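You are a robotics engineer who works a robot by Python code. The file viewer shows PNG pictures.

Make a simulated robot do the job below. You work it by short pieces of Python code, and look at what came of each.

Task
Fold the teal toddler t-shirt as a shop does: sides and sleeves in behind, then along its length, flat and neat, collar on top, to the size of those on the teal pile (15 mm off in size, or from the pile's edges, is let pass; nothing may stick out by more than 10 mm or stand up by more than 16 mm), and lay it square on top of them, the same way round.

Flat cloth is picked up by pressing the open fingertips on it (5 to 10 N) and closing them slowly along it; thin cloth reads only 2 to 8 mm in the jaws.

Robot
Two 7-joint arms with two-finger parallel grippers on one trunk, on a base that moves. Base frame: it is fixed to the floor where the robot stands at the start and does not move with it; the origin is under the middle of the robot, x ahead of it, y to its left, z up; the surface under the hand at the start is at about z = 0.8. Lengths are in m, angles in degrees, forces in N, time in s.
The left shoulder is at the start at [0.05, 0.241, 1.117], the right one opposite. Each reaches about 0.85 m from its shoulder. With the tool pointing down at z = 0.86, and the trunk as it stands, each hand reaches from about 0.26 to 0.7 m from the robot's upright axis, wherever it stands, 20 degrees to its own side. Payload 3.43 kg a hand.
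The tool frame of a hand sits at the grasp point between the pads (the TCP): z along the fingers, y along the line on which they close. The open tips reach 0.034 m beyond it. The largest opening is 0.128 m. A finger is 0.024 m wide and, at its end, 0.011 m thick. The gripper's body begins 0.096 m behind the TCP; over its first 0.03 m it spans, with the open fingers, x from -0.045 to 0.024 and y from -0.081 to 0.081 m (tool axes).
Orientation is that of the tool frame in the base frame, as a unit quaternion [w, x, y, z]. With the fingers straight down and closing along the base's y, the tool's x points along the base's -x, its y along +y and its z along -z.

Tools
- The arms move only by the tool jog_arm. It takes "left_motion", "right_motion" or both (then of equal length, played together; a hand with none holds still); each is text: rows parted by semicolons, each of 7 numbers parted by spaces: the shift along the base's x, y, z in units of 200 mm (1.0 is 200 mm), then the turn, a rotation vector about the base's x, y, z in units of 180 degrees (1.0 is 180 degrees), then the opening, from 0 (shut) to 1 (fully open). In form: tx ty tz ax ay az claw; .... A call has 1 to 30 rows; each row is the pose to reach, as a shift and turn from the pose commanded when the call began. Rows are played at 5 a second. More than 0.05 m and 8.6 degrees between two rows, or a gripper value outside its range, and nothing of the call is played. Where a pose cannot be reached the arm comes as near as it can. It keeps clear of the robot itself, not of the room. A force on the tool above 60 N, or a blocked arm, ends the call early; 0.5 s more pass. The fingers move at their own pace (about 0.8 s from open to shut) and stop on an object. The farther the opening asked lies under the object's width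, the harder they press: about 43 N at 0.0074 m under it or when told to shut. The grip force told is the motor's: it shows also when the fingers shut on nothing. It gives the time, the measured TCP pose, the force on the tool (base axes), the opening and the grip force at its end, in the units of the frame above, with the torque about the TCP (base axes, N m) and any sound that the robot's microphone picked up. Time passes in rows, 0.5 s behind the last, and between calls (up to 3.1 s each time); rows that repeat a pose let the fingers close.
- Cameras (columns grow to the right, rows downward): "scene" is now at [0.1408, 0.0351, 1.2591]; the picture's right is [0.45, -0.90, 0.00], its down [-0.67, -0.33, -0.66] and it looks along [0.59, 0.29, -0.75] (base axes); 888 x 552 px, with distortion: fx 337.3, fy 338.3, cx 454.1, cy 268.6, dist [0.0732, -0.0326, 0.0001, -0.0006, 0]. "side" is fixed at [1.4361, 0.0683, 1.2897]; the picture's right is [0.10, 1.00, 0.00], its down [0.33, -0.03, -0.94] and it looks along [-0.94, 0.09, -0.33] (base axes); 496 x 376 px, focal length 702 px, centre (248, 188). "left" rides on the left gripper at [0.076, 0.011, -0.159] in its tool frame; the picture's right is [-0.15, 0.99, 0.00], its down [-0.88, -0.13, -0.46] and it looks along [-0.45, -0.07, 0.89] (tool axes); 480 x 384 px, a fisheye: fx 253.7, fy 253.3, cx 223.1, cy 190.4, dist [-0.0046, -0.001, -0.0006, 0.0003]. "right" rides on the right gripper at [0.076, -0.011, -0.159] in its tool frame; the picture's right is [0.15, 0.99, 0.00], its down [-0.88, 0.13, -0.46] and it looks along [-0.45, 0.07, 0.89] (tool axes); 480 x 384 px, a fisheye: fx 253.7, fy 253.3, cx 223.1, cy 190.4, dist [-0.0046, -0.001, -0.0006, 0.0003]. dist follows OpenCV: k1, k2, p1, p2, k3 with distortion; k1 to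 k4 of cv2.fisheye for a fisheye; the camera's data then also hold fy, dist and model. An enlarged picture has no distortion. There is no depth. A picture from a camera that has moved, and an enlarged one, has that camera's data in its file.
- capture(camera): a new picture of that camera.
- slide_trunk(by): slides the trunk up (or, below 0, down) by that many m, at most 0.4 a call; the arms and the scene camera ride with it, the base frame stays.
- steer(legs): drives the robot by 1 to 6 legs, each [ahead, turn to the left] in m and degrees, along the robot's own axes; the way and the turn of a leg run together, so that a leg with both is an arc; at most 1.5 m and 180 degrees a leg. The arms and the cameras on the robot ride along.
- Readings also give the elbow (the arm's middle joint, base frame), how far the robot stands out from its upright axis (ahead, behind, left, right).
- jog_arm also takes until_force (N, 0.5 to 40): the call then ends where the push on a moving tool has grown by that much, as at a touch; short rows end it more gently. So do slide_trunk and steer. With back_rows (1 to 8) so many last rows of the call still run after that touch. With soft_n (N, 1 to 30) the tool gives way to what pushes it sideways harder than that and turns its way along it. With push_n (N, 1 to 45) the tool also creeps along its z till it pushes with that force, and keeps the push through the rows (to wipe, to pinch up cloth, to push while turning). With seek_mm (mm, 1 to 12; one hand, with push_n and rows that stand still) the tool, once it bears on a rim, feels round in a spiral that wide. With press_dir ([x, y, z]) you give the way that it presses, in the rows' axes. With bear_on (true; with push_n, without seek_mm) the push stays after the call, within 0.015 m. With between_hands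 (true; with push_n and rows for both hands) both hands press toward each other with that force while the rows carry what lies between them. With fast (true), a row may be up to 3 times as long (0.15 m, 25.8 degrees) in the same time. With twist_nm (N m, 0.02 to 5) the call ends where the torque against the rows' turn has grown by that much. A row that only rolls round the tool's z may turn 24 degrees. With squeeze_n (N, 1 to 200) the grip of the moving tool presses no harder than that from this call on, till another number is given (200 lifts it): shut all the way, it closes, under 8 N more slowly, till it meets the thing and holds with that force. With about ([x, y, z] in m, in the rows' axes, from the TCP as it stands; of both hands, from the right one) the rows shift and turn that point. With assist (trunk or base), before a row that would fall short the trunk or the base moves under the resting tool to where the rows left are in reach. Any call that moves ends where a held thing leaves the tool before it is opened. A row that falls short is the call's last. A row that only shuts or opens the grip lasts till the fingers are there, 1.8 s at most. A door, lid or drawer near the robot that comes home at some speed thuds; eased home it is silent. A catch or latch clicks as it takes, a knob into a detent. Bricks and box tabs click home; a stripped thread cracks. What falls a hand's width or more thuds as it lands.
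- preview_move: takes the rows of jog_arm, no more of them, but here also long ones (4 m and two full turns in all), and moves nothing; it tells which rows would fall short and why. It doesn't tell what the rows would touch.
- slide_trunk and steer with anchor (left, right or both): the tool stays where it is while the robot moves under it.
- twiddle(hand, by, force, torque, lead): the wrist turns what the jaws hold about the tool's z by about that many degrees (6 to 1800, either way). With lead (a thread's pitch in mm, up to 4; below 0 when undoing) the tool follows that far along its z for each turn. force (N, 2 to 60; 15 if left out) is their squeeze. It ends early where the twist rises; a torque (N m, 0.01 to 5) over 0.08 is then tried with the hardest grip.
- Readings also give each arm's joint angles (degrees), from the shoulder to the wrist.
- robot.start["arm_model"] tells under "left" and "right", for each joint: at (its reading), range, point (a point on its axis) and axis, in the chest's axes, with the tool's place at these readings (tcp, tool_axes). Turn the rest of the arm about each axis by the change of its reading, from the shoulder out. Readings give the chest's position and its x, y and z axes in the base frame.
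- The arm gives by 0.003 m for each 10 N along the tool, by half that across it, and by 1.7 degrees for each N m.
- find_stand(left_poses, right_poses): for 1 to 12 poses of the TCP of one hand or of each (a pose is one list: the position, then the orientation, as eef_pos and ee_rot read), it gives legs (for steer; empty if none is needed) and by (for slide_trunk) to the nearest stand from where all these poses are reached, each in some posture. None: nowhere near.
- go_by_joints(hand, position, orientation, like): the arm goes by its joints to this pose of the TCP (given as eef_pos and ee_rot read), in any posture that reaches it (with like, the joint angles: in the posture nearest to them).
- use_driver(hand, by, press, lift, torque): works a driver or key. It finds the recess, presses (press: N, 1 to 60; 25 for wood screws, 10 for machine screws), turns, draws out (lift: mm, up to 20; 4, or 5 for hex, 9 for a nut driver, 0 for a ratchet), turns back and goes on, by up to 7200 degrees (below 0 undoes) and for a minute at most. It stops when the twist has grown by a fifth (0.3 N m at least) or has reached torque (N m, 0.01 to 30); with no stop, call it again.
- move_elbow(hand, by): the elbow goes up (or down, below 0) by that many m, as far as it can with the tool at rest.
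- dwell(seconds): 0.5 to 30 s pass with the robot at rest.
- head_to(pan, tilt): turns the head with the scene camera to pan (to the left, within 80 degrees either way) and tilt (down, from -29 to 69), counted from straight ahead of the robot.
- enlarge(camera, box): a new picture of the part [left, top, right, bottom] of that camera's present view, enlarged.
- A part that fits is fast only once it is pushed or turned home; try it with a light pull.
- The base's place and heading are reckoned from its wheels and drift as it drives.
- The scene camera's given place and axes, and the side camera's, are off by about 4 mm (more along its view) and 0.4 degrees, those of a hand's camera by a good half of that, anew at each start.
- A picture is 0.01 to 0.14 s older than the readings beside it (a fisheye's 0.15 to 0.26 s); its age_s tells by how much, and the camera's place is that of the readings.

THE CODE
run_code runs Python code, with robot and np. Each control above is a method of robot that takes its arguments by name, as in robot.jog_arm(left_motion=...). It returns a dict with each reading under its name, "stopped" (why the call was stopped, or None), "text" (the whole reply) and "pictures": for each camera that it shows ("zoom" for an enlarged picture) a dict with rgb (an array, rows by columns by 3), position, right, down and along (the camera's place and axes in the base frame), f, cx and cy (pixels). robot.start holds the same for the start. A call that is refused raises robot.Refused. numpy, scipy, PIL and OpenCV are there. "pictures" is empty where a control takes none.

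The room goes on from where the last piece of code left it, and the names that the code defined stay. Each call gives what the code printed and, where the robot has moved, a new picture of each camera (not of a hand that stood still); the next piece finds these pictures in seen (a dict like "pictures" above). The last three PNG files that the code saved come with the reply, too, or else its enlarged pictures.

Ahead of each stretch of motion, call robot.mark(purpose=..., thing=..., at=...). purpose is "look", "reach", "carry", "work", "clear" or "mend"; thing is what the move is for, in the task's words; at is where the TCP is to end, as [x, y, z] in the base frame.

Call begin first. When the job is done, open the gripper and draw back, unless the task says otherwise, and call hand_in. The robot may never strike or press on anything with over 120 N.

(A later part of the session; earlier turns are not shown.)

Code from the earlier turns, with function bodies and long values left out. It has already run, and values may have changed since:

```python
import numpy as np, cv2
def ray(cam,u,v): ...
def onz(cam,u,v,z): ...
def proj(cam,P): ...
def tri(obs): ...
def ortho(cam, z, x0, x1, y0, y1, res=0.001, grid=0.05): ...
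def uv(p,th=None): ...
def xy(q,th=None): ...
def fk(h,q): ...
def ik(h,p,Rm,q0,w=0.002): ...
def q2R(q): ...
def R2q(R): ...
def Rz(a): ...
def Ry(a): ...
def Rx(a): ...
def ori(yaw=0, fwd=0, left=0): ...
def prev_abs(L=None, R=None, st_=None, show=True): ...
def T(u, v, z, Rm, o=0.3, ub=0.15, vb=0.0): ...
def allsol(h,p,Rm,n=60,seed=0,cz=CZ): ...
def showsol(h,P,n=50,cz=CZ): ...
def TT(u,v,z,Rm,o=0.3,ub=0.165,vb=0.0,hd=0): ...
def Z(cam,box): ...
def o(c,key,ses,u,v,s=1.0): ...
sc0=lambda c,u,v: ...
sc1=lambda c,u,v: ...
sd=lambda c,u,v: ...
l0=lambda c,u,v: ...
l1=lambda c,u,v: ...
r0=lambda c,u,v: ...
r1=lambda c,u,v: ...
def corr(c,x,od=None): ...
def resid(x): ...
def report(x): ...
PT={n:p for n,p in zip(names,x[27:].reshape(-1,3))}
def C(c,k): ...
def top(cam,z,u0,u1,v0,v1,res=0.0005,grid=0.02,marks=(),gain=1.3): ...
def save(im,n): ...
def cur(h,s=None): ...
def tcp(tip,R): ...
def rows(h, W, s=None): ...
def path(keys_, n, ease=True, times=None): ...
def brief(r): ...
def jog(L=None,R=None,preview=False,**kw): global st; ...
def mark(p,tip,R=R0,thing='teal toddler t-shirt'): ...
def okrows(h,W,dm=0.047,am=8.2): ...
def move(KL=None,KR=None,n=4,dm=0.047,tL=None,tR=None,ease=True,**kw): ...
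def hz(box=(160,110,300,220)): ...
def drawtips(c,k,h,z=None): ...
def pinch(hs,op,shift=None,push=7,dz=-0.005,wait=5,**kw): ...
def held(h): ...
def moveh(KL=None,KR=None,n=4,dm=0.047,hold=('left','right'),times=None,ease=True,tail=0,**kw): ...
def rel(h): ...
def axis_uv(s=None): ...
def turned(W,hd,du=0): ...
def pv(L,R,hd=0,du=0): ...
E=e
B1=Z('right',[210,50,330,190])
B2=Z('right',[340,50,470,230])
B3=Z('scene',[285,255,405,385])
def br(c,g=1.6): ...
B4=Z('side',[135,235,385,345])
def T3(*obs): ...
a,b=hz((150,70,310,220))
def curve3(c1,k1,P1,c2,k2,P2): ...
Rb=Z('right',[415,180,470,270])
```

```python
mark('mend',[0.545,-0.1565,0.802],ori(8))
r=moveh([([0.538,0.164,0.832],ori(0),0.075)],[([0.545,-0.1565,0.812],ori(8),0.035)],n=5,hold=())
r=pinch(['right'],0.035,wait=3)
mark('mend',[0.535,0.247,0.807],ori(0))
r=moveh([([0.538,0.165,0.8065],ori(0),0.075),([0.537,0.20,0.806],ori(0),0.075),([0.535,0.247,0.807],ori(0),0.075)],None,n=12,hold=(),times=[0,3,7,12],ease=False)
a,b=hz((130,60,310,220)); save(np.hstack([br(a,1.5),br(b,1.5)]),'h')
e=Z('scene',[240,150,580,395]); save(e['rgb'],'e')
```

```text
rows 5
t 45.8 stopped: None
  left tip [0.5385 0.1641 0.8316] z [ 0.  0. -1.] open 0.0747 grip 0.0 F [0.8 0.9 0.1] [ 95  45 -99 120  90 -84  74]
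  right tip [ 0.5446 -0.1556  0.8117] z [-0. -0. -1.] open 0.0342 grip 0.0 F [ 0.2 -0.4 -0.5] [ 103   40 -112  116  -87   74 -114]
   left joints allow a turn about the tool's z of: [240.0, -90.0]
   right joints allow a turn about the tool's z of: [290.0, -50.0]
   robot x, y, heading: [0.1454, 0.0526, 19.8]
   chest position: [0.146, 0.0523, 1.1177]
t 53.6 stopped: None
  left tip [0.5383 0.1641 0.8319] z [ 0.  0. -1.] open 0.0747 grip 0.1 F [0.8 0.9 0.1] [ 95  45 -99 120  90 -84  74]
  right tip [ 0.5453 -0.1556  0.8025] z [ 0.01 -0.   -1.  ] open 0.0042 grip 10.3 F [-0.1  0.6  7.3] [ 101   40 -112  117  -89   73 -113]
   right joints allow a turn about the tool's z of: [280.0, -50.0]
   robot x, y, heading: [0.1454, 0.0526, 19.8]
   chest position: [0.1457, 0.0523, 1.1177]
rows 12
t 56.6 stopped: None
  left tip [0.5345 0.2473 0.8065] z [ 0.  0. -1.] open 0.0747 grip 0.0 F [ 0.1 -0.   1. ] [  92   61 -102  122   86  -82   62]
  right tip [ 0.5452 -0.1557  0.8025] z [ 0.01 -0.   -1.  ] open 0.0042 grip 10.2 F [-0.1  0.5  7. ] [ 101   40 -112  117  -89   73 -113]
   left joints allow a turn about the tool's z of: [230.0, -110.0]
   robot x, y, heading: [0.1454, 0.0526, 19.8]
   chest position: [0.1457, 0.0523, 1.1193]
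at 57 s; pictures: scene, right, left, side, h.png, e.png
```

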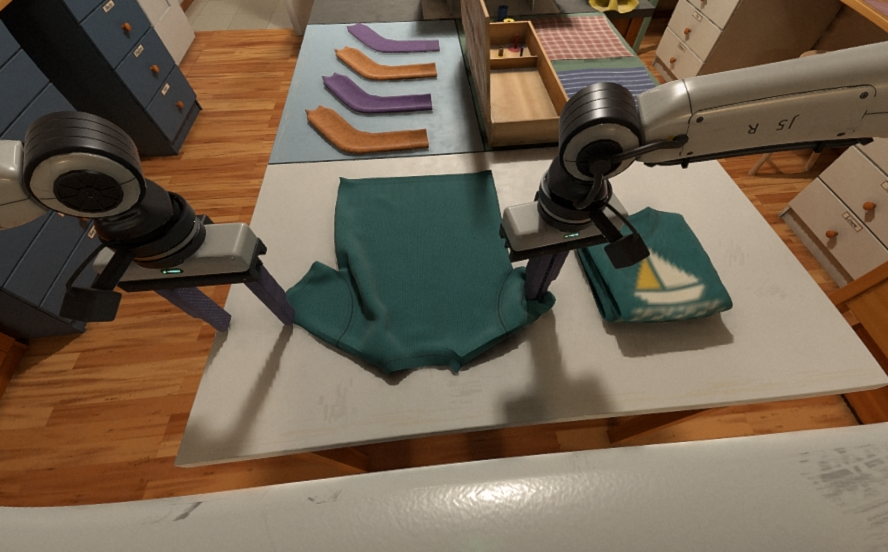

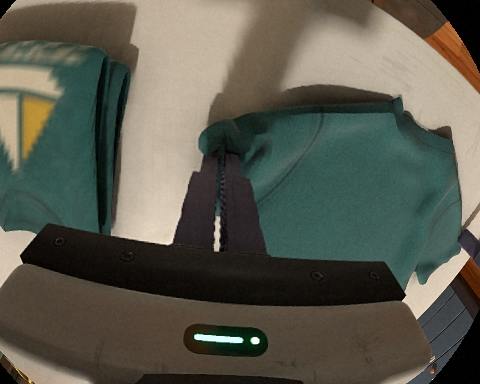

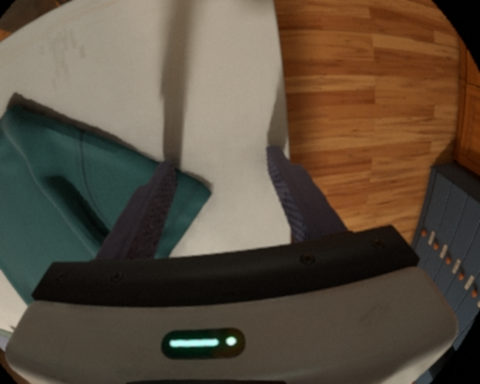

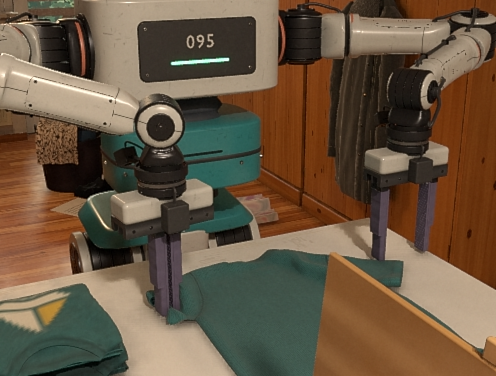

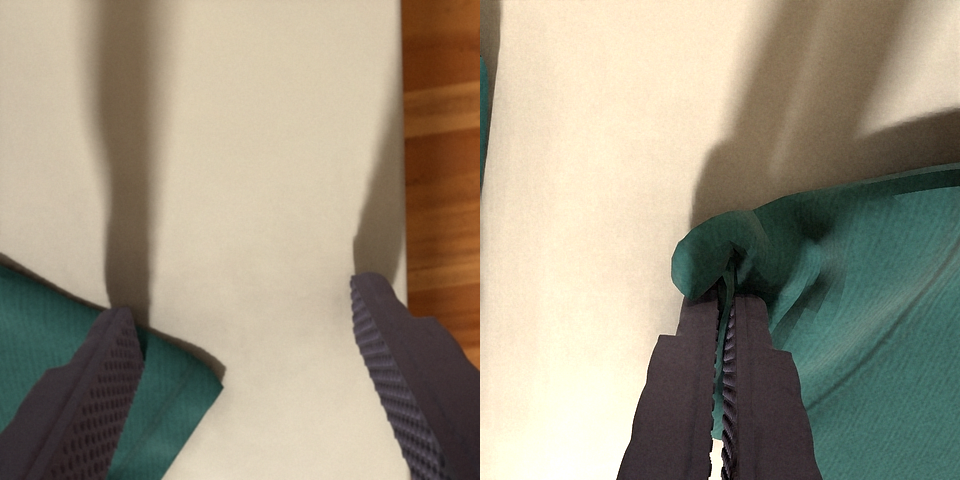

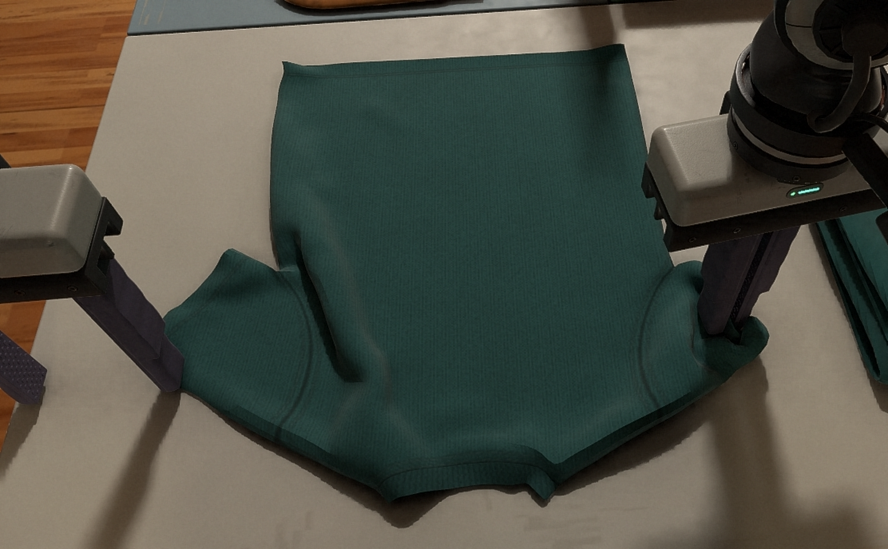

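```python
save(top(C(e,'scene'),0.805,0.38,0.85,-0.25,0.28,res=0.0006),'t')
save(top(C(seen['left'],'left'),0.804,0.42,0.66,0.05,0.28,res=0.0004,grid=0.01,gain=1.7),'t2')
print(T3((e,'scene',231,249),(seen['side'],'side',403,262)),uv(onz(C(a,'left'),224,385,0.804)))
```

```text
(array([0.6171, 0.1786, 0.8361]), [0.01, 0.01]) [0.5596 0.2369 0.804 ]
at 57 s; pictures: t.png, t2.png
```

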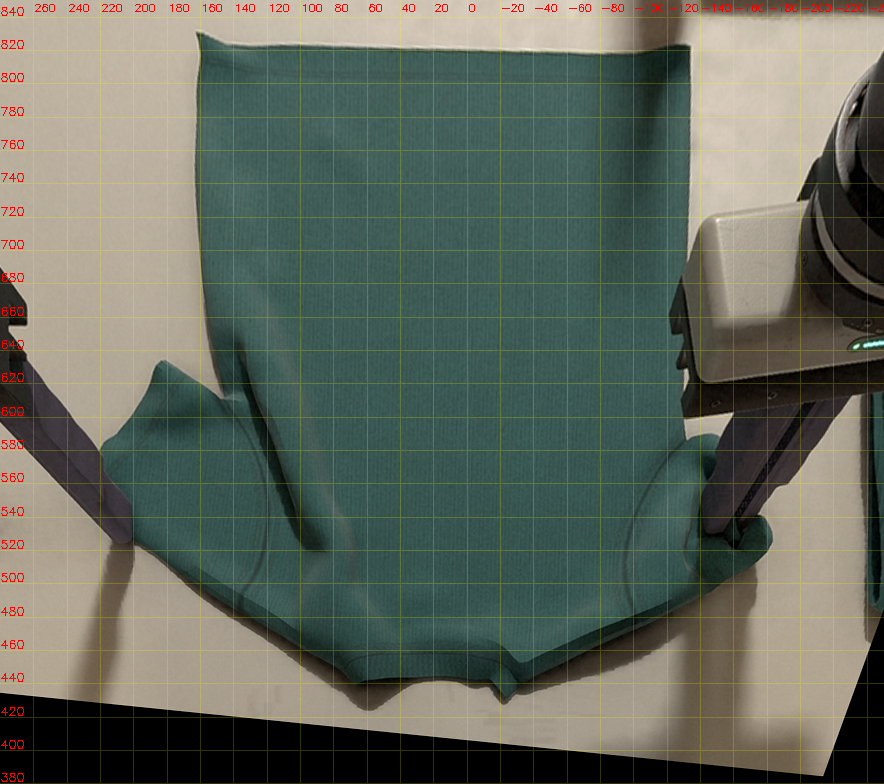

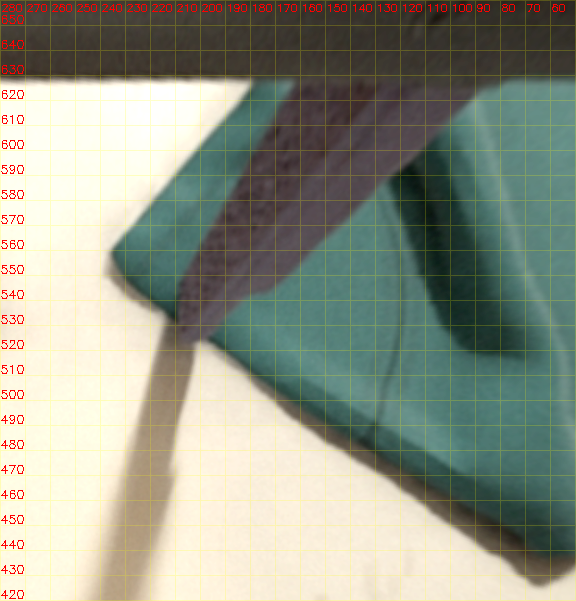

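```python
mark('reach',[0.568,0.213,0.802],ori(-39))
r=moveh([([0.545,0.238,0.819],ori(-12),0.06),([0.565,0.216,0.819],ori(-35),0.038),([0.568,0.213,0.812],ori(-39),0.035)],None,n=7,hold=())
r=pinch(['left'],0.035,wait=3)
print(r['left_opening'])
if r['left_opening']>0.0015:
    mark('mend',[0.518,0.217,0.808],ori(-32))
    r=moveh([([0.55,0.214,0.825],ori(-37),0),([0.525,0.218,0.83],ori(-33),0),([0.518,0.218,0.809],ori(-32),0)],
            [([0.544,-0.165,0.825],ori(18),0),([0.541,-0.179,0.83],ori(30),0),([0.5395,-0.180,0.809],ori(32),0)],n=12,times=[0,1,2,3])
e=Z('scene',[240,150,600,400]); save(e['rgb'],'e')
save(top(C(e,'scene'),0.805,0.38,0.85,-0.25,0.28,res=0.0006),'t')
```

```text
rows 8
t 58.6 stopped: None
  left tip [0.569  0.2125 0.8127] z [-0.01 -0.   -1.  ] open 0.0366 grip 0.0 F [ 0.4 -0.9 -0.5] [  94   51 -101  114   90  -82   24]
  right tip [ 0.5453 -0.1557  0.8025] z [ 0.01 -0.   -1.  ] open 0.0042 grip 10.3 F [0.  0.3 7.6] [ 102   40 -112  117  -88   73 -114]
   left joints allow a turn about the tool's z of: [190.0, -140.0]
   robot x, y, heading: [0.1454, 0.0526, 19.8]
   chest position: [0.1456, 0.0522, 1.114]
t 70.5 stopped: None
  left tip [0.5683 0.2117 0.8021] z [-0. -0. -1.] open 0.0051 grip 9.4 F [-0.8  0.3  7. ] [  93   51 -102  114   88  -81   24]
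  right tip [ 0.5452 -0.1557  0.8025] z [ 0.01 -0.   -1.  ] open 0.0042 grip 10.3 F [0.4 0.4 7. ] [ 102   40 -112  117  -88   73 -113]
   left joints allow a turn about the tool's z of: [190.0, -140.0]
   robot x, y, heading: [0.1454, 0.0526, 19.8]
   chest position: [0.1454, 0.0519, 1.114]
0.0051
rows 12
t 73.4 stopped: None
  left tip [0.518  0.2186 0.8063] z [-0.  0. -1.] open 0.0048 grip 8.1 F [-0.  -0.9 -0.5] [  92   57 -101  126   86  -82   37]
  right tip [ 0.5392 -0.1799  0.8069] z [-0.01  0.   -1.  ] open 0.0039 grip 9.2 F [-0.  -0.1 -0.8] [ 102   45 -112  119  -89   74 -140]
   left joints allow a turn about the tool's z of: [210.0, -130.0]
   right joints allow a turn about the tool's z of: [310.0, -30.0]
   robot x, y, heading: [0.1454, 0.0526, 19.8]
   chest position: [0.146, 0.0523, 1.1176]
at 73 s; pictures: scene, right, left, side, e.png, t.png
```

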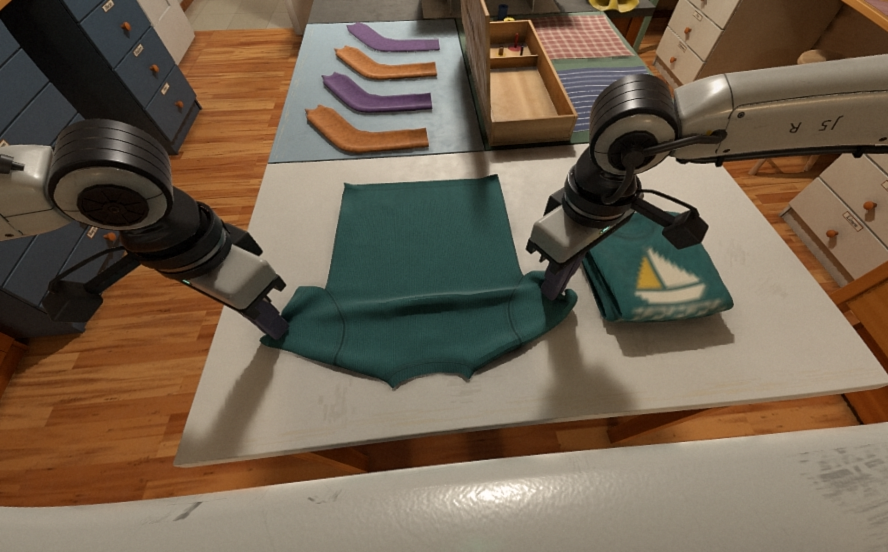

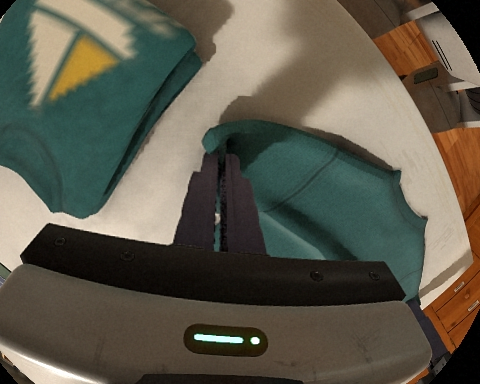

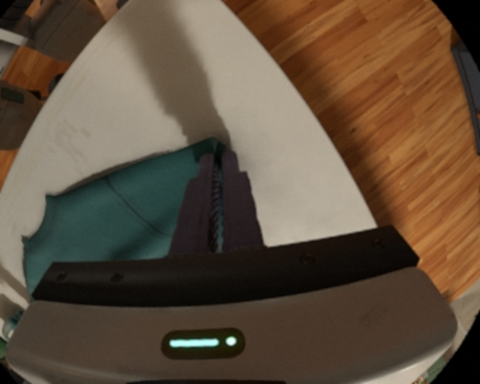

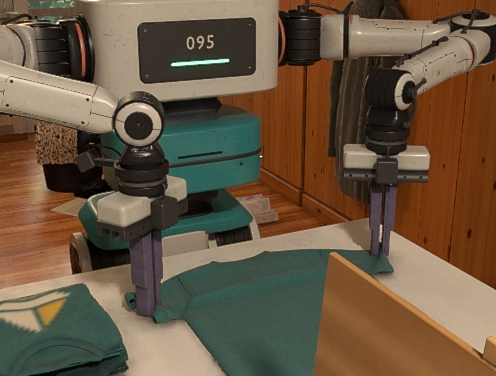

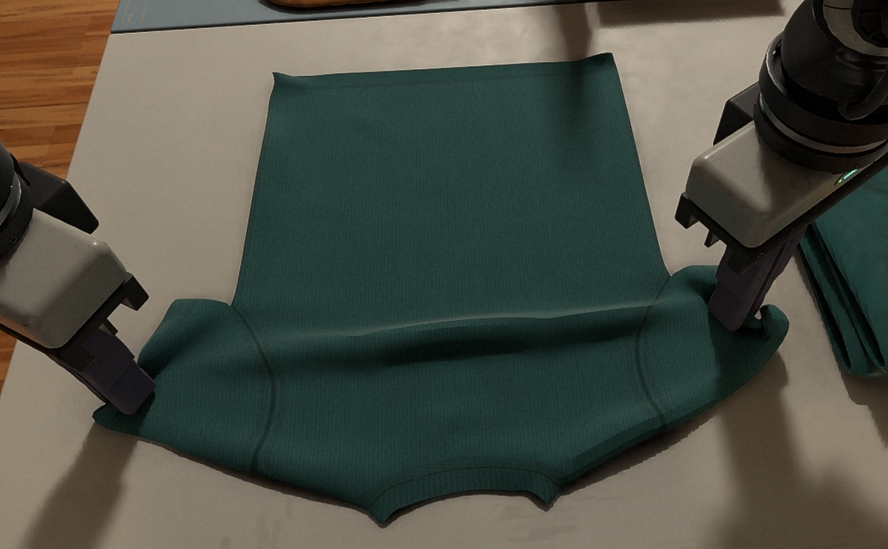

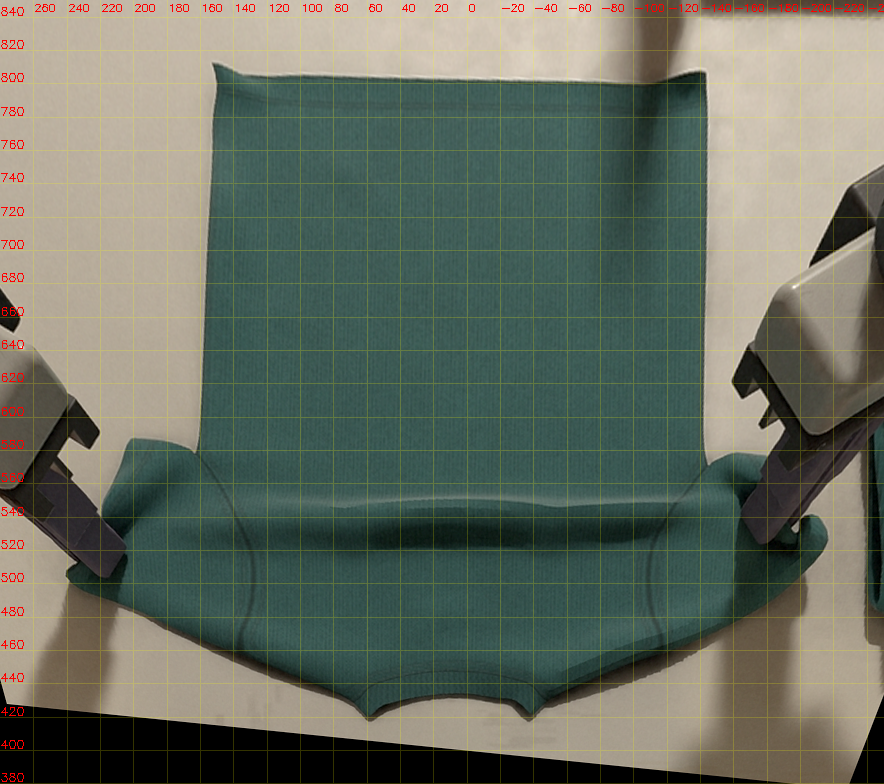

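```python
def release_brush(h,n,dist=0.03,o1=0.035,z=None,up=0.03,back=0.0):
    # open with the trailing finger at rest, then stroke along n (unit, table frame), then rise
    p,R,o=cur(h); n=np.array([n[0],n[1],0.]); n/=np.linalg.norm(n); p=p.copy()
    if z is not None: p[2]=z
    p=p-n*back
    W=[(p,R,0.0)] if back else []
    W+=[(p+n*0.003,R,0.016),(p+n*0.009,R,0.026),(p+n*(o1-0.005)/2,R,o1)]
    q=W[-1][0]; k=max(2,int(np.ceil(dist/0.009)))
    W+=[(q+n*dist*(i+1)/k,R,o1) for i in range(k)]
    q=W[-1][0]
    W+=[(q+n*0.005+[0,0,up*0.3],R,o1),(q+n*0.006+[0,0,up*0.7],R,o1),(q+n*0.006+[0,0,up],R,o1)]
    return W
L=release_brush('left',(0.53,0.848),dist=0.028,o1=0.03,z=0.8062,up=0.045,back=0.004)
p,R,o=cur('right')
Rr=[(p+[-0.002,0.004,0],R,0.0)]*len(L)
mark('clear',L[-1][0],L[-1][1])
r=jog(L,Rr)
e=Z('scene',[240,150,600,400]); save(e['rgb'],'e')
save(top(C(e,'scene'),0.805,0.38,0.85,-0.25,0.28,res=0.0006),'t')
f=Z('side',[110,230,420,376]); save(br(f,1.4),'s')
```

```text
t 76.0 stopped: None
  left tip [0.5407 0.2551 0.8509] z [-0.  0. -1.] open 0.0294 grip 0.0 F [-1.4  0.4 -0.7] [ 99  62 -99 121  93 -87  28]
  right tip [ 0.5371 -0.1763  0.8068] z [-0.01 -0.   -1.  ] open 0.0039 grip 9.6 F [-0.2 -0.2 -0.6] [ 102   44 -112  119  -88   74 -139]
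   left joints allow a turn about the tool's z of: [200.0, -140.0]
   right joints allow a turn about the tool's z of: [310.0, -30.0]
   robot x, y, heading: [0.1454, 0.0526, 19.8]
   chest position: [0.146, 0.0523, 1.1165]
at 76 s; pictures: scene, right, left, side, e.png, t.png, s.png
```

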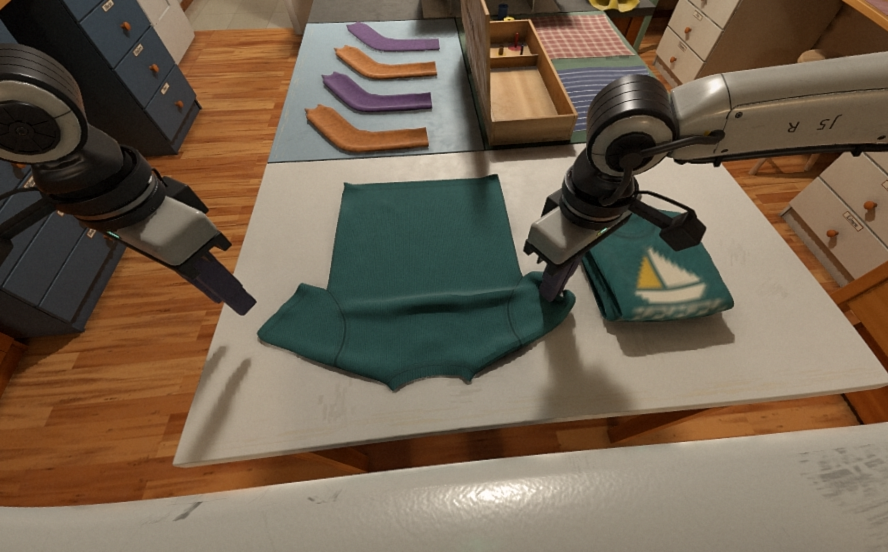

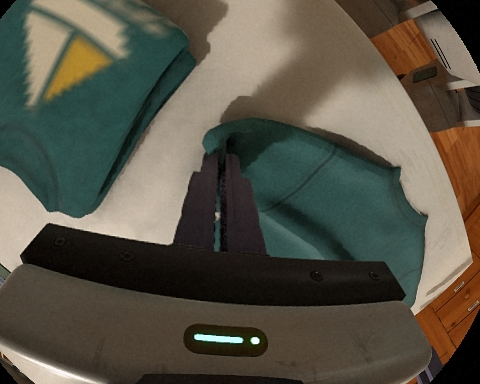

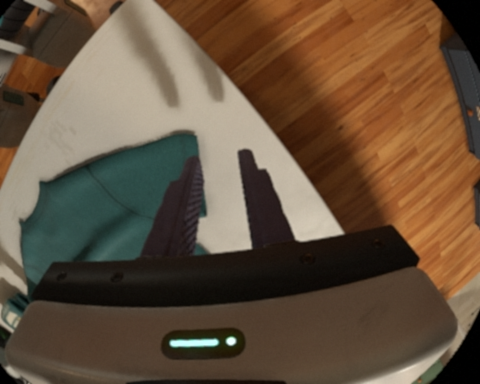

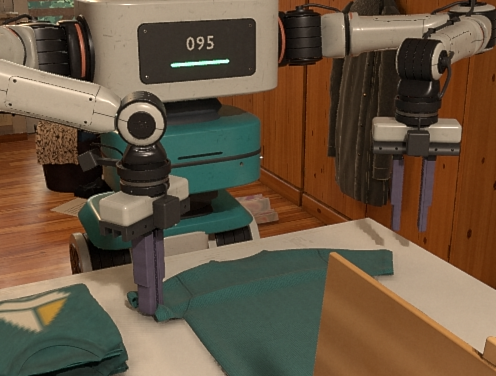

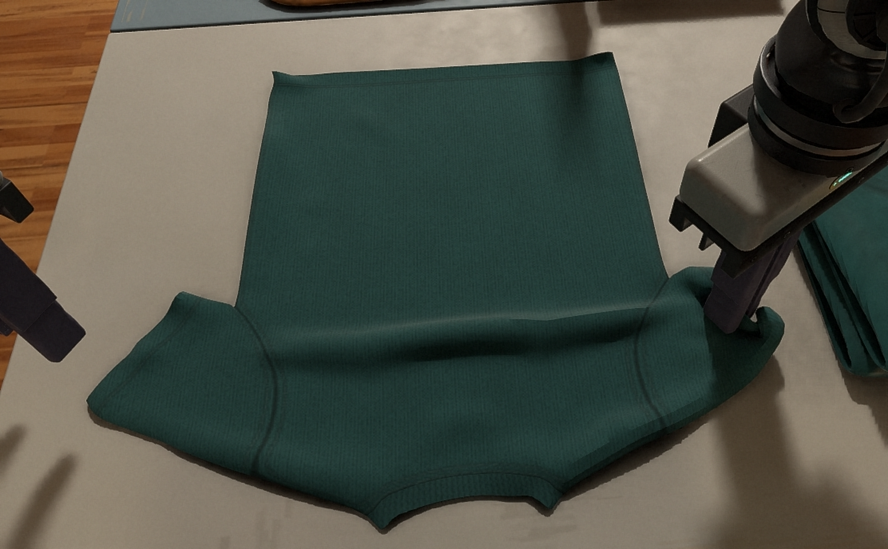

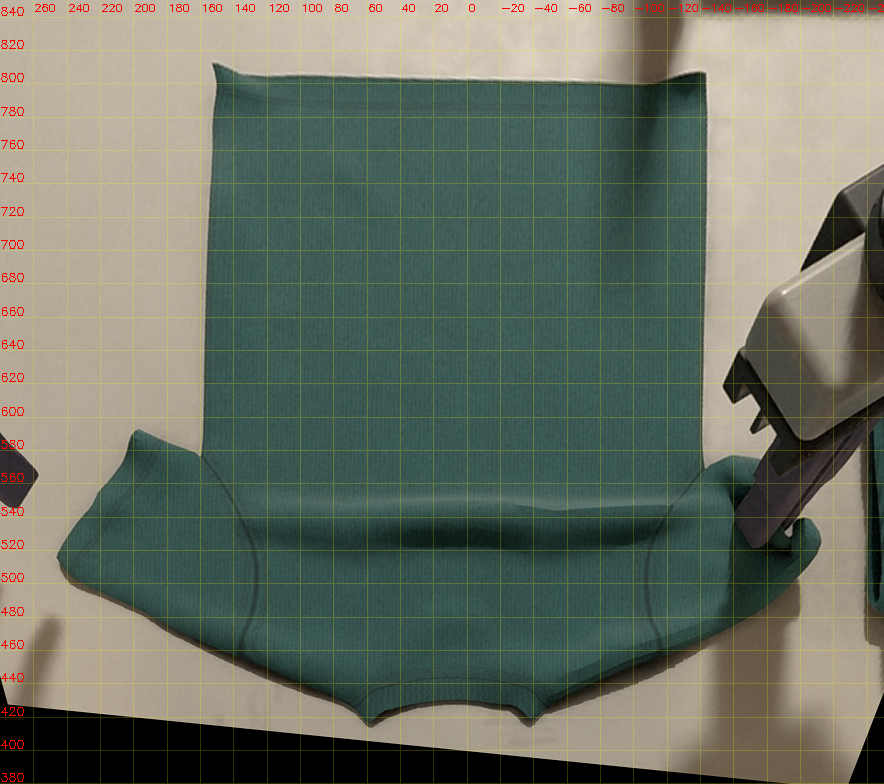

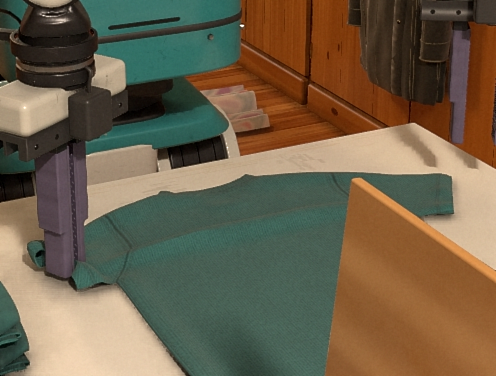

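```python
K=[([0.50,0.10,0.86],ori(-12),0.07),([0.482,0.03,0.835],ori(0),0.09),([0.48,0.025,0.809],ori(0),0.09)]
jog(K+[([0.465,0.025,0.802],ori(0),0.09)],None,preview=True)
mark('mend',[0.465,0.025,0.802],ori(0))
r=moveh(K,None,n=10,hold=())
p,R,o=cur('left'); p=p-[0,0,0.004]
r=jog([(p,R,0.09)]*3+[(p-[d,0,0],R,0.09) for d in(0.003,0.007,0.011,0.015)],None,push_n=4)
e=Z('scene',[240,150,600,400]); save(e['rgb'],'e')
```

```text
preview: every row is in reach
rows 10
t 78.4 stopped: None
  left tip [0.4802 0.0243 0.8088] z [-0.  0. -1.] open 0.0885 grip 0.1 F [1.  0.6 0.5] [  94   19 -101  118   89  -80   99]
  right tip [ 0.5371 -0.1763  0.807 ] z [-0.01 -0.   -1.  ] open 0.0039 grip 10.0 F [ 0.5 -1.3 -0.8] [ 102   44 -112  119  -88   74 -139]
   left joints allow a turn about the tool's z of: [270.0, -70.0]
   robot x, y, heading: [0.1454, 0.0526, 19.8]
   chest position: [0.146, 0.0523, 1.1162]
t 80.1 stopped: None
  left tip [0.4664 0.0246 0.8026] z [ 0. -0. -1.] open 0.0885 grip 0.1 F [1.6 0.3 3.9] [  93   18 -102  120   87  -79  102]
  right tip [ 0.5368 -0.1763  0.8068] z [-0.01  0.   -1.  ] open 0.0039 grip 9.5 F [ 0.3 -1.2 -0.8] [ 102   44 -112  119  -88   74 -139]
   left joints allow a turn about the tool's z of: [270.0, -70.0]
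   robot x, y, heading: [0.1454, 0.0526, 19.8]
   chest position: [0.1459, 0.0522, 1.1161]
at 80 s; pictures: scene, left, side, e.png
```

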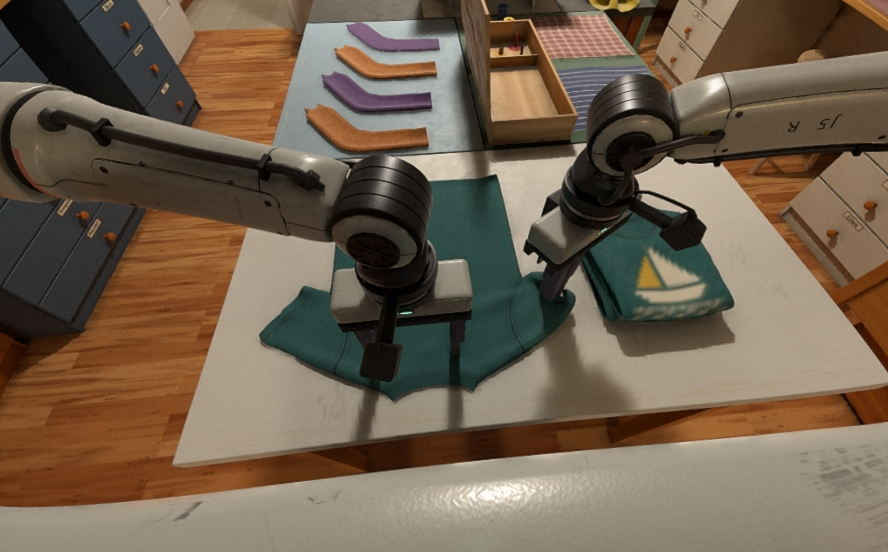

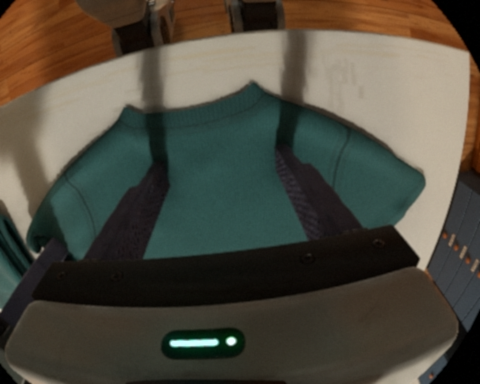

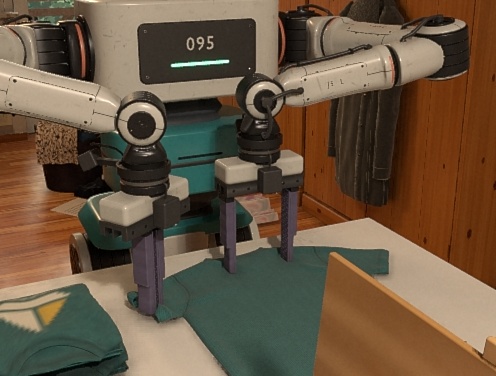

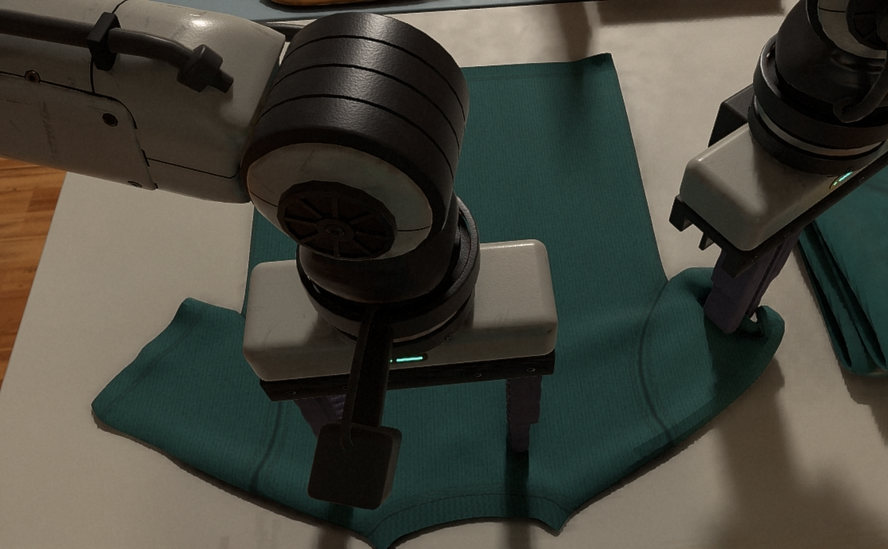

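```python
def foldkeys(side,vc,cuff,hemu,hemv,cuff_end_v,hem_end_v,ft=10):
    # side -1: right flap. returns cuff keys, hem keys
    sg=side; c0=np.array(cuff); Kc=[];Kh=[]
    for x_,hh,yaw,f in[(0.2,0.55,24,-4),(0.5,0.92,0,-8),(0.8,0.58,-24,ft*0.4),(1,0,-32,ft)]:
        rc=abs(cuff_end_v-c0[1])/2; rh=abs(hem_end_v-hemv)/2
        Kc.append(([c0[0],c0[1]+x_*(cuff_end_v-c0[1]),0.807+0.004*x_+hh*rc],ori(-sg*yaw,f),0))
        Kh.append(([hemu,hemv+x_*(hem_end_v-hemv),0.805+0.004*x_+hh*rh],ori(0),0))
    return Kc,Kh
Kc,Kh=foldkeys(-1,0.008,[0.535,-0.176],0.782,-0.131,0.025,-0.046,ft=0)
for hd in(14,17,20):
    print(hd); pv([([0.5,0.03,0.88],ori(0),.03),([0.782,-0.131,0.84],ori(0),.03),([0.782,-0.131,0.80],ori(0),.03)]+Kh+[([0.782,-0.005,0.81],ori(0),.03)],
       [cur('right')]*3+Kc+[([0.56,0.062,0.81],ori(-32),0.03)],-hd)
```

```text
14
    left hand would fall short: row 2, 3, 4 (row 2: the arm is stretched; short by 0.016 m and 0.0 degrees; another posture of the arm reaches the last pose)
17
    left hand would fall short: row 3 (row 3: joint 4 at its end (1 is at the shoulder); short by 0.02 m and 0.0 degrees; another posture of the arm reaches the last pose)
    right hand would fall short: row 8 (row 8: the arm would meet the robot's body; short by 0.011 m and 0.0 degrees; no clear posture reaches the last pose from here; it does with the tool turned by [19.0, 23.0, 0.0] degrees about the base axes)
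20
    right hand would fall short: row 8 (row 8: the arm would meet the robot's body; short by 0.045 m and 0.0 degrees; no clear posture reaches the last pose from here; it does with the tool turned by [18.0, 24.0, 0.0] degrees about the base axes)
at 80 s; pictures: scene, side
```

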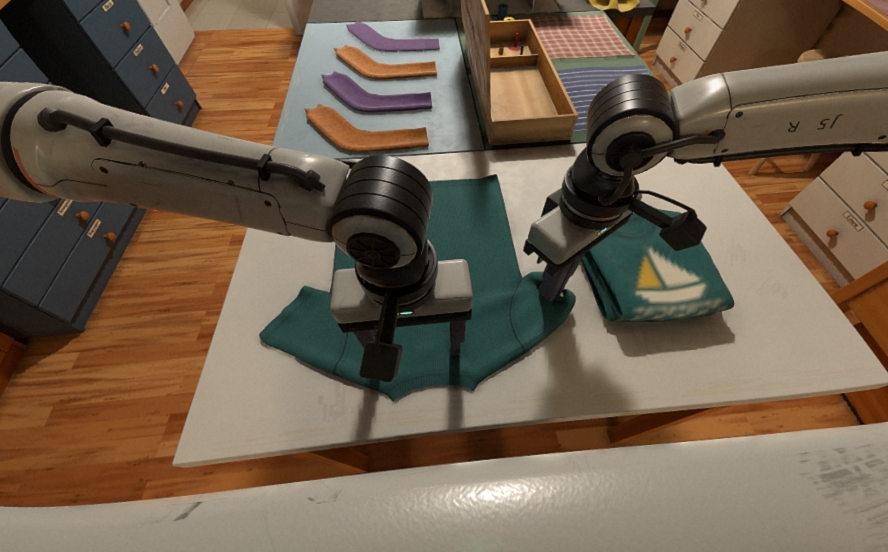

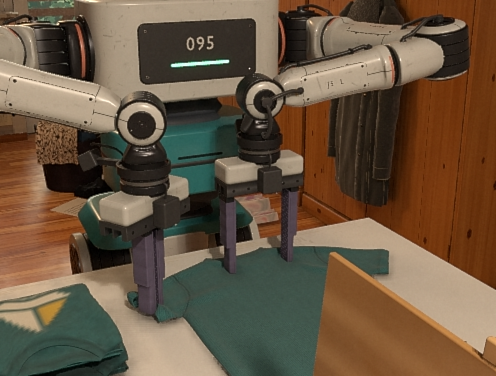

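```python
Kh4=[(p,ori(0,4),o) for p,R,o in Kh]
pv([([0.5,0.03,0.88],ori(0),.03),([0.78,-0.131,0.84],ori(0,4),.03),([0.78,-0.131,0.80],ori(0,4),.03)]+Kh4+[([0.782,-0.005,0.81],ori(0,4),.03)],
       [cur('right')]*3+Kc+[([0.56,0.062,0.81],ori(-32,5,9),0.03)],-17)
mark('reach',[0.78,-0.131,0.81],ori(0,4))
r=moveh([([0.475,0.028,0.83],ori(0),0.09),([0.60,0.05,0.87],ori(8,2),0.06),([0.745,0.06,0.865],ori(17,4),0.036)],None,n=10,hold=())
e=Z('scene',[240,150,600,410]); save(top(C(e,'scene'),0.804,0.38,0.85,-0.25,0.28,res=0.0006),'t0')
r=robot.steer(legs=[[0,-17]],anchor='right'); st=r; brief(r)
```

```text
every row is in reach
rows 11
t 83.1 stopped: None
  left tip [0.7437 0.0606 0.8632] z [ 0.07 -0.   -1.  ] open 0.0354 grip 0.1 F [-0.8 -0.7  0.1] [ 95  11 -96  60  94 -85  66]
  right tip [ 0.537  -0.1763  0.8069] z [-0.01 -0.   -1.  ] open 0.0039 grip 10.1 F [ 0.4 -1.1 -0.9] [ 102   44 -112  119  -88   74 -139]
   left joints allow a turn about the tool's z of: [230.0, -110.0]
   robot x, y, heading: [0.1454, 0.0526, 19.8]
   chest position: [0.146, 0.0523, 1.1172]
t 86.6 stopped: None
  left tip [ 0.7352 -0.1153  0.8637] z [ 0.06 -0.02 -1.  ] open 0.0354 grip 0.1 F [-0.2  0.1  0.1] [ 95  10 -97  59  95 -85  66]
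  right tip [ 0.5363 -0.1769  0.8066] z [-0.01 -0.   -1.  ] open 0.0039 grip 9.6 F [ 0.6 -1.9 -0.4] [  98   21 -106  101  -85   76 -150]
   robot x, y, heading: [0.1449, 0.0537, 2.1]
   chest position: [0.1455, 0.0522, 1.1175]
at 87 s; pictures: scene, left, side, t0.png
```

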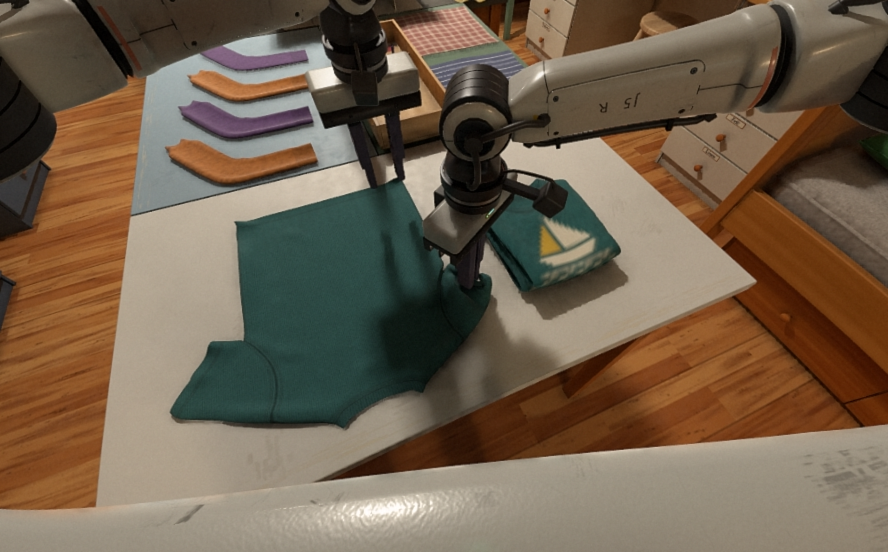

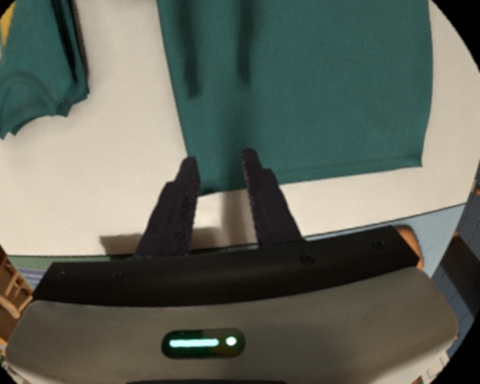

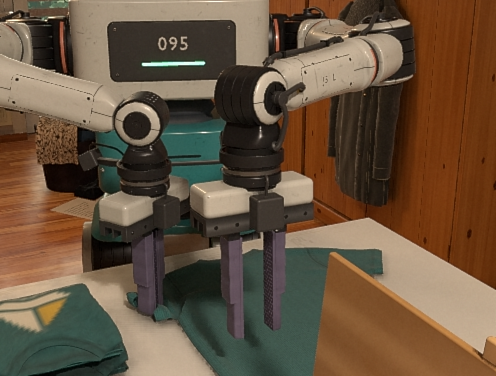

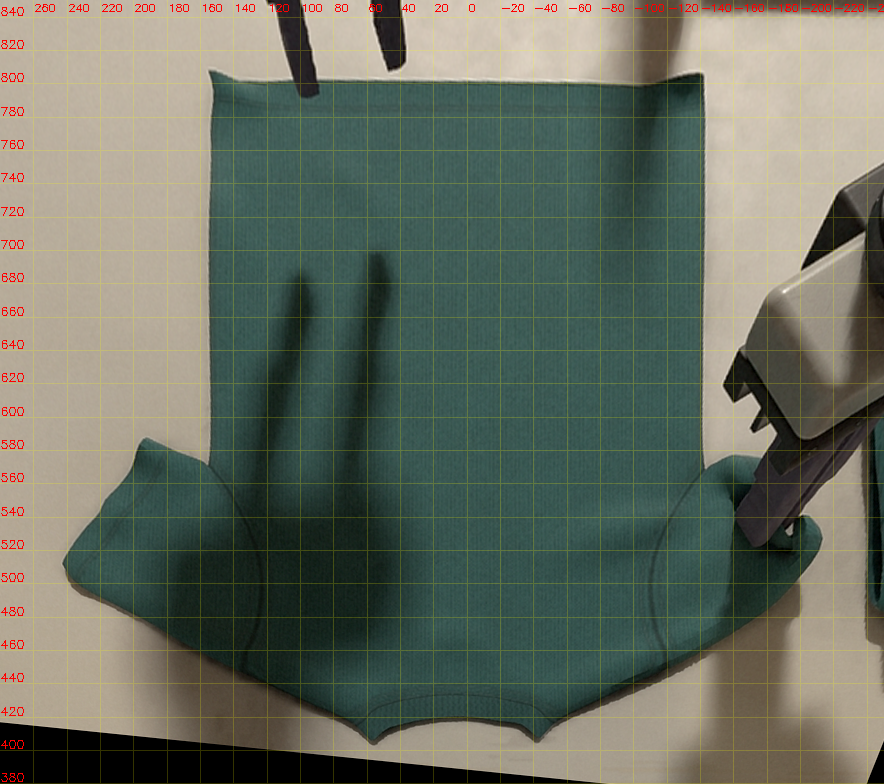

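```python
e=Z('scene',[160,160,640,440]); save(top(C(e,'scene'),0.804,0.34,0.85,-0.30,0.32,res=0.0007,marks=[uv(PT['nearL'])]),'t')
print('pile collar in left cam',proj(C(seen['left'],'left'),[PT['pcolL'],PT['pcolR']]))
mark('reach',[0.779,-0.130,0.802],ori(0,4))
r=moveh([([0.772,-0.128,0.835],ori(0,4),0.035),([0.779,-0.130,0.813],ori(0,4),0.035)],None,n=6,hold=())
a=Z('left',[160,110,300,220]); save(np.hstack([drawtips(a,'left','left',0.803)]),'h')
```

```text
pile collar in left cam [[ 52.2982 116.2705]
 [  2.0675 139.0596]]
rows 6
t 88.3 stopped: None
  left tip [ 0.7787 -0.1302  0.8134] z [ 0.07 -0.   -1.  ] open 0.0354 grip 0.0 F [ 0.1 -0.4 -0.6] [ 89  -1 -97  34  92 -82  53]
  right tip [ 0.5364 -0.177   0.8067] z [-0.01 -0.   -1.  ] open 0.0039 grip 9.8 F [ 0.6 -1.5 -0.4] [  98   21 -106  102  -85   76 -150]
   left joints allow a turn about the tool's z of: [220.0, -120.0]
   robot x, y, heading: [0.1449, 0.0537, 2.1]
   chest position: [0.1456, 0.0521, 1.1175]
at 88 s; pictures: scene, left, side, t.png, h.png
```

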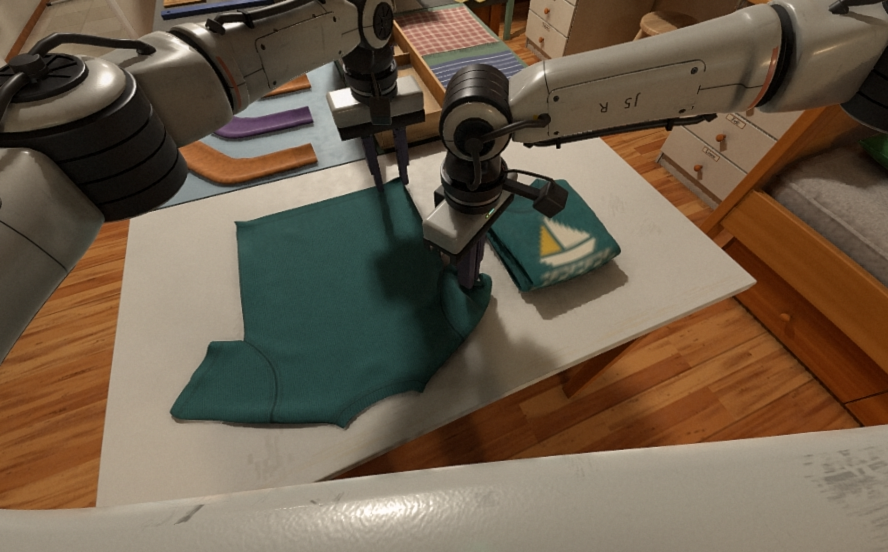

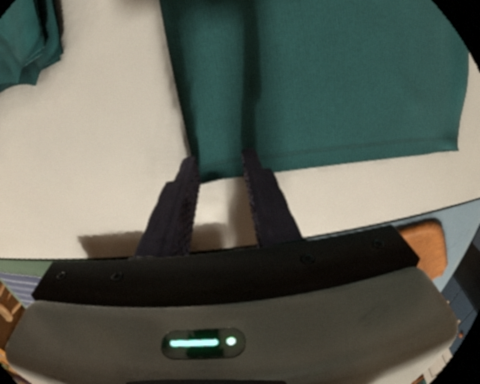

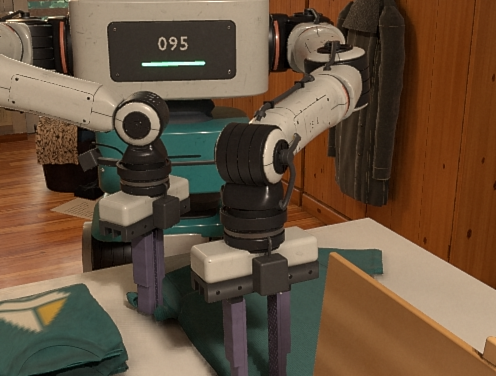

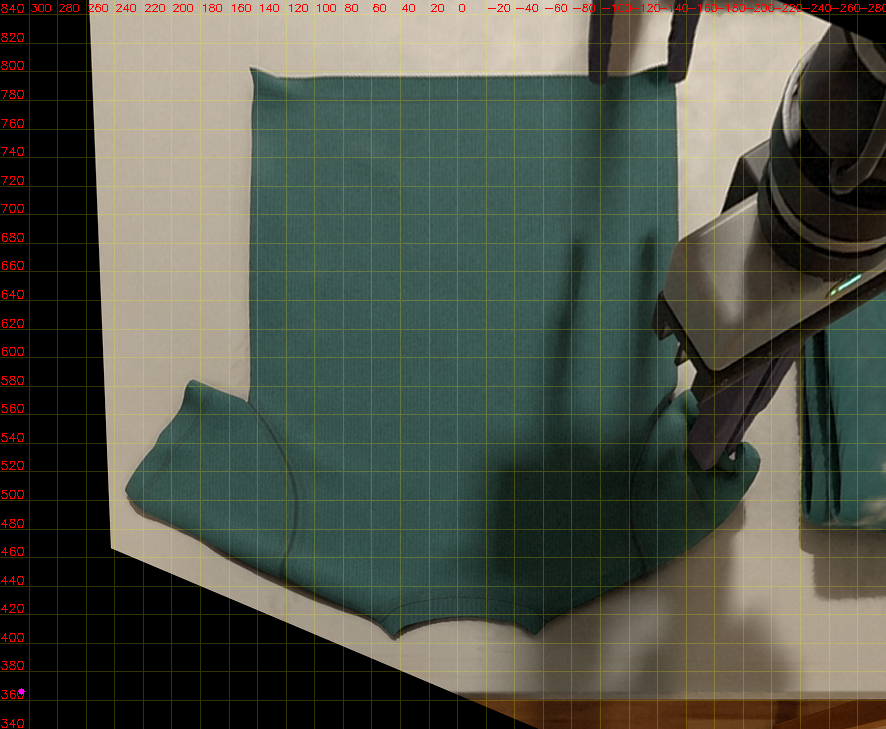

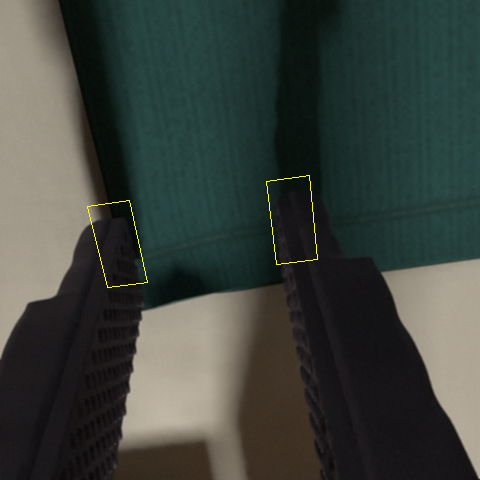

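```python
mark('reach',[0.779,-0.128,0.802],ori(0,4))
r=moveh([([0.779,-0.1415,0.811],ori(0,4),0.035)],None,n=2,hold=(),ease=False)
r=pinch(['left'],0.035,shift={'left':[0,0.013,0]},wait=3,press_dir=[0,0,-1])
a=Z('left',[150,90,310,220]); save(br(a),'h')
e=Z('scene',[160,160,640,440]); save(top(C(e,'scene'),0.804,0.36,0.85,-0.26,0.27,res=0.0006),'t')
```

```text
rows 2
t 89.2 stopped: None
  left tip [ 0.7791 -0.141   0.8108] z [ 0.07 -0.   -1.  ] open 0.0354 grip 0.1 F [-1.1 -0.  -0.6] [ 88  -5 -97  28  92 -82  50]
  right tip [ 0.5364 -0.177   0.8067] z [-0.01 -0.   -1.  ] open 0.0039 grip 10.0 F [ 0.5 -1.5 -0.4] [  98   21 -106  102  -85   76 -150]
   left joints allow a turn about the tool's z of: [220.0, -120.0]
   robot x, y, heading: [0.1449, 0.0537, 2.1]
   chest position: [0.1455, 0.0522, 1.1175]
t 91.5 stopped: None
  left tip [ 0.7788 -0.1302  0.8026] z [ 0.07 -0.   -1.  ] open 0.0027 grip 9.4 F [-0.3 -2.5  8. ] [ 87  -2 -96  32  91 -82  52]
  right tip [ 0.5359 -0.1772  0.807 ] z [-0.01 -0.   -1.  ] open 0.0039 grip 9.7 F [ 0.7 -1.1 -0.4] [  98   21 -106  102  -85   76 -150]
   left joints allow a turn about the tool's z of: [220.0, -120.0]
   robot x, y, heading: [0.1449, 0.0537, 2.1]
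   chest position: [0.1449, 0.0519, 1.1175]
at 92 s; pictures: scene, left, side, h.png, t.png
```

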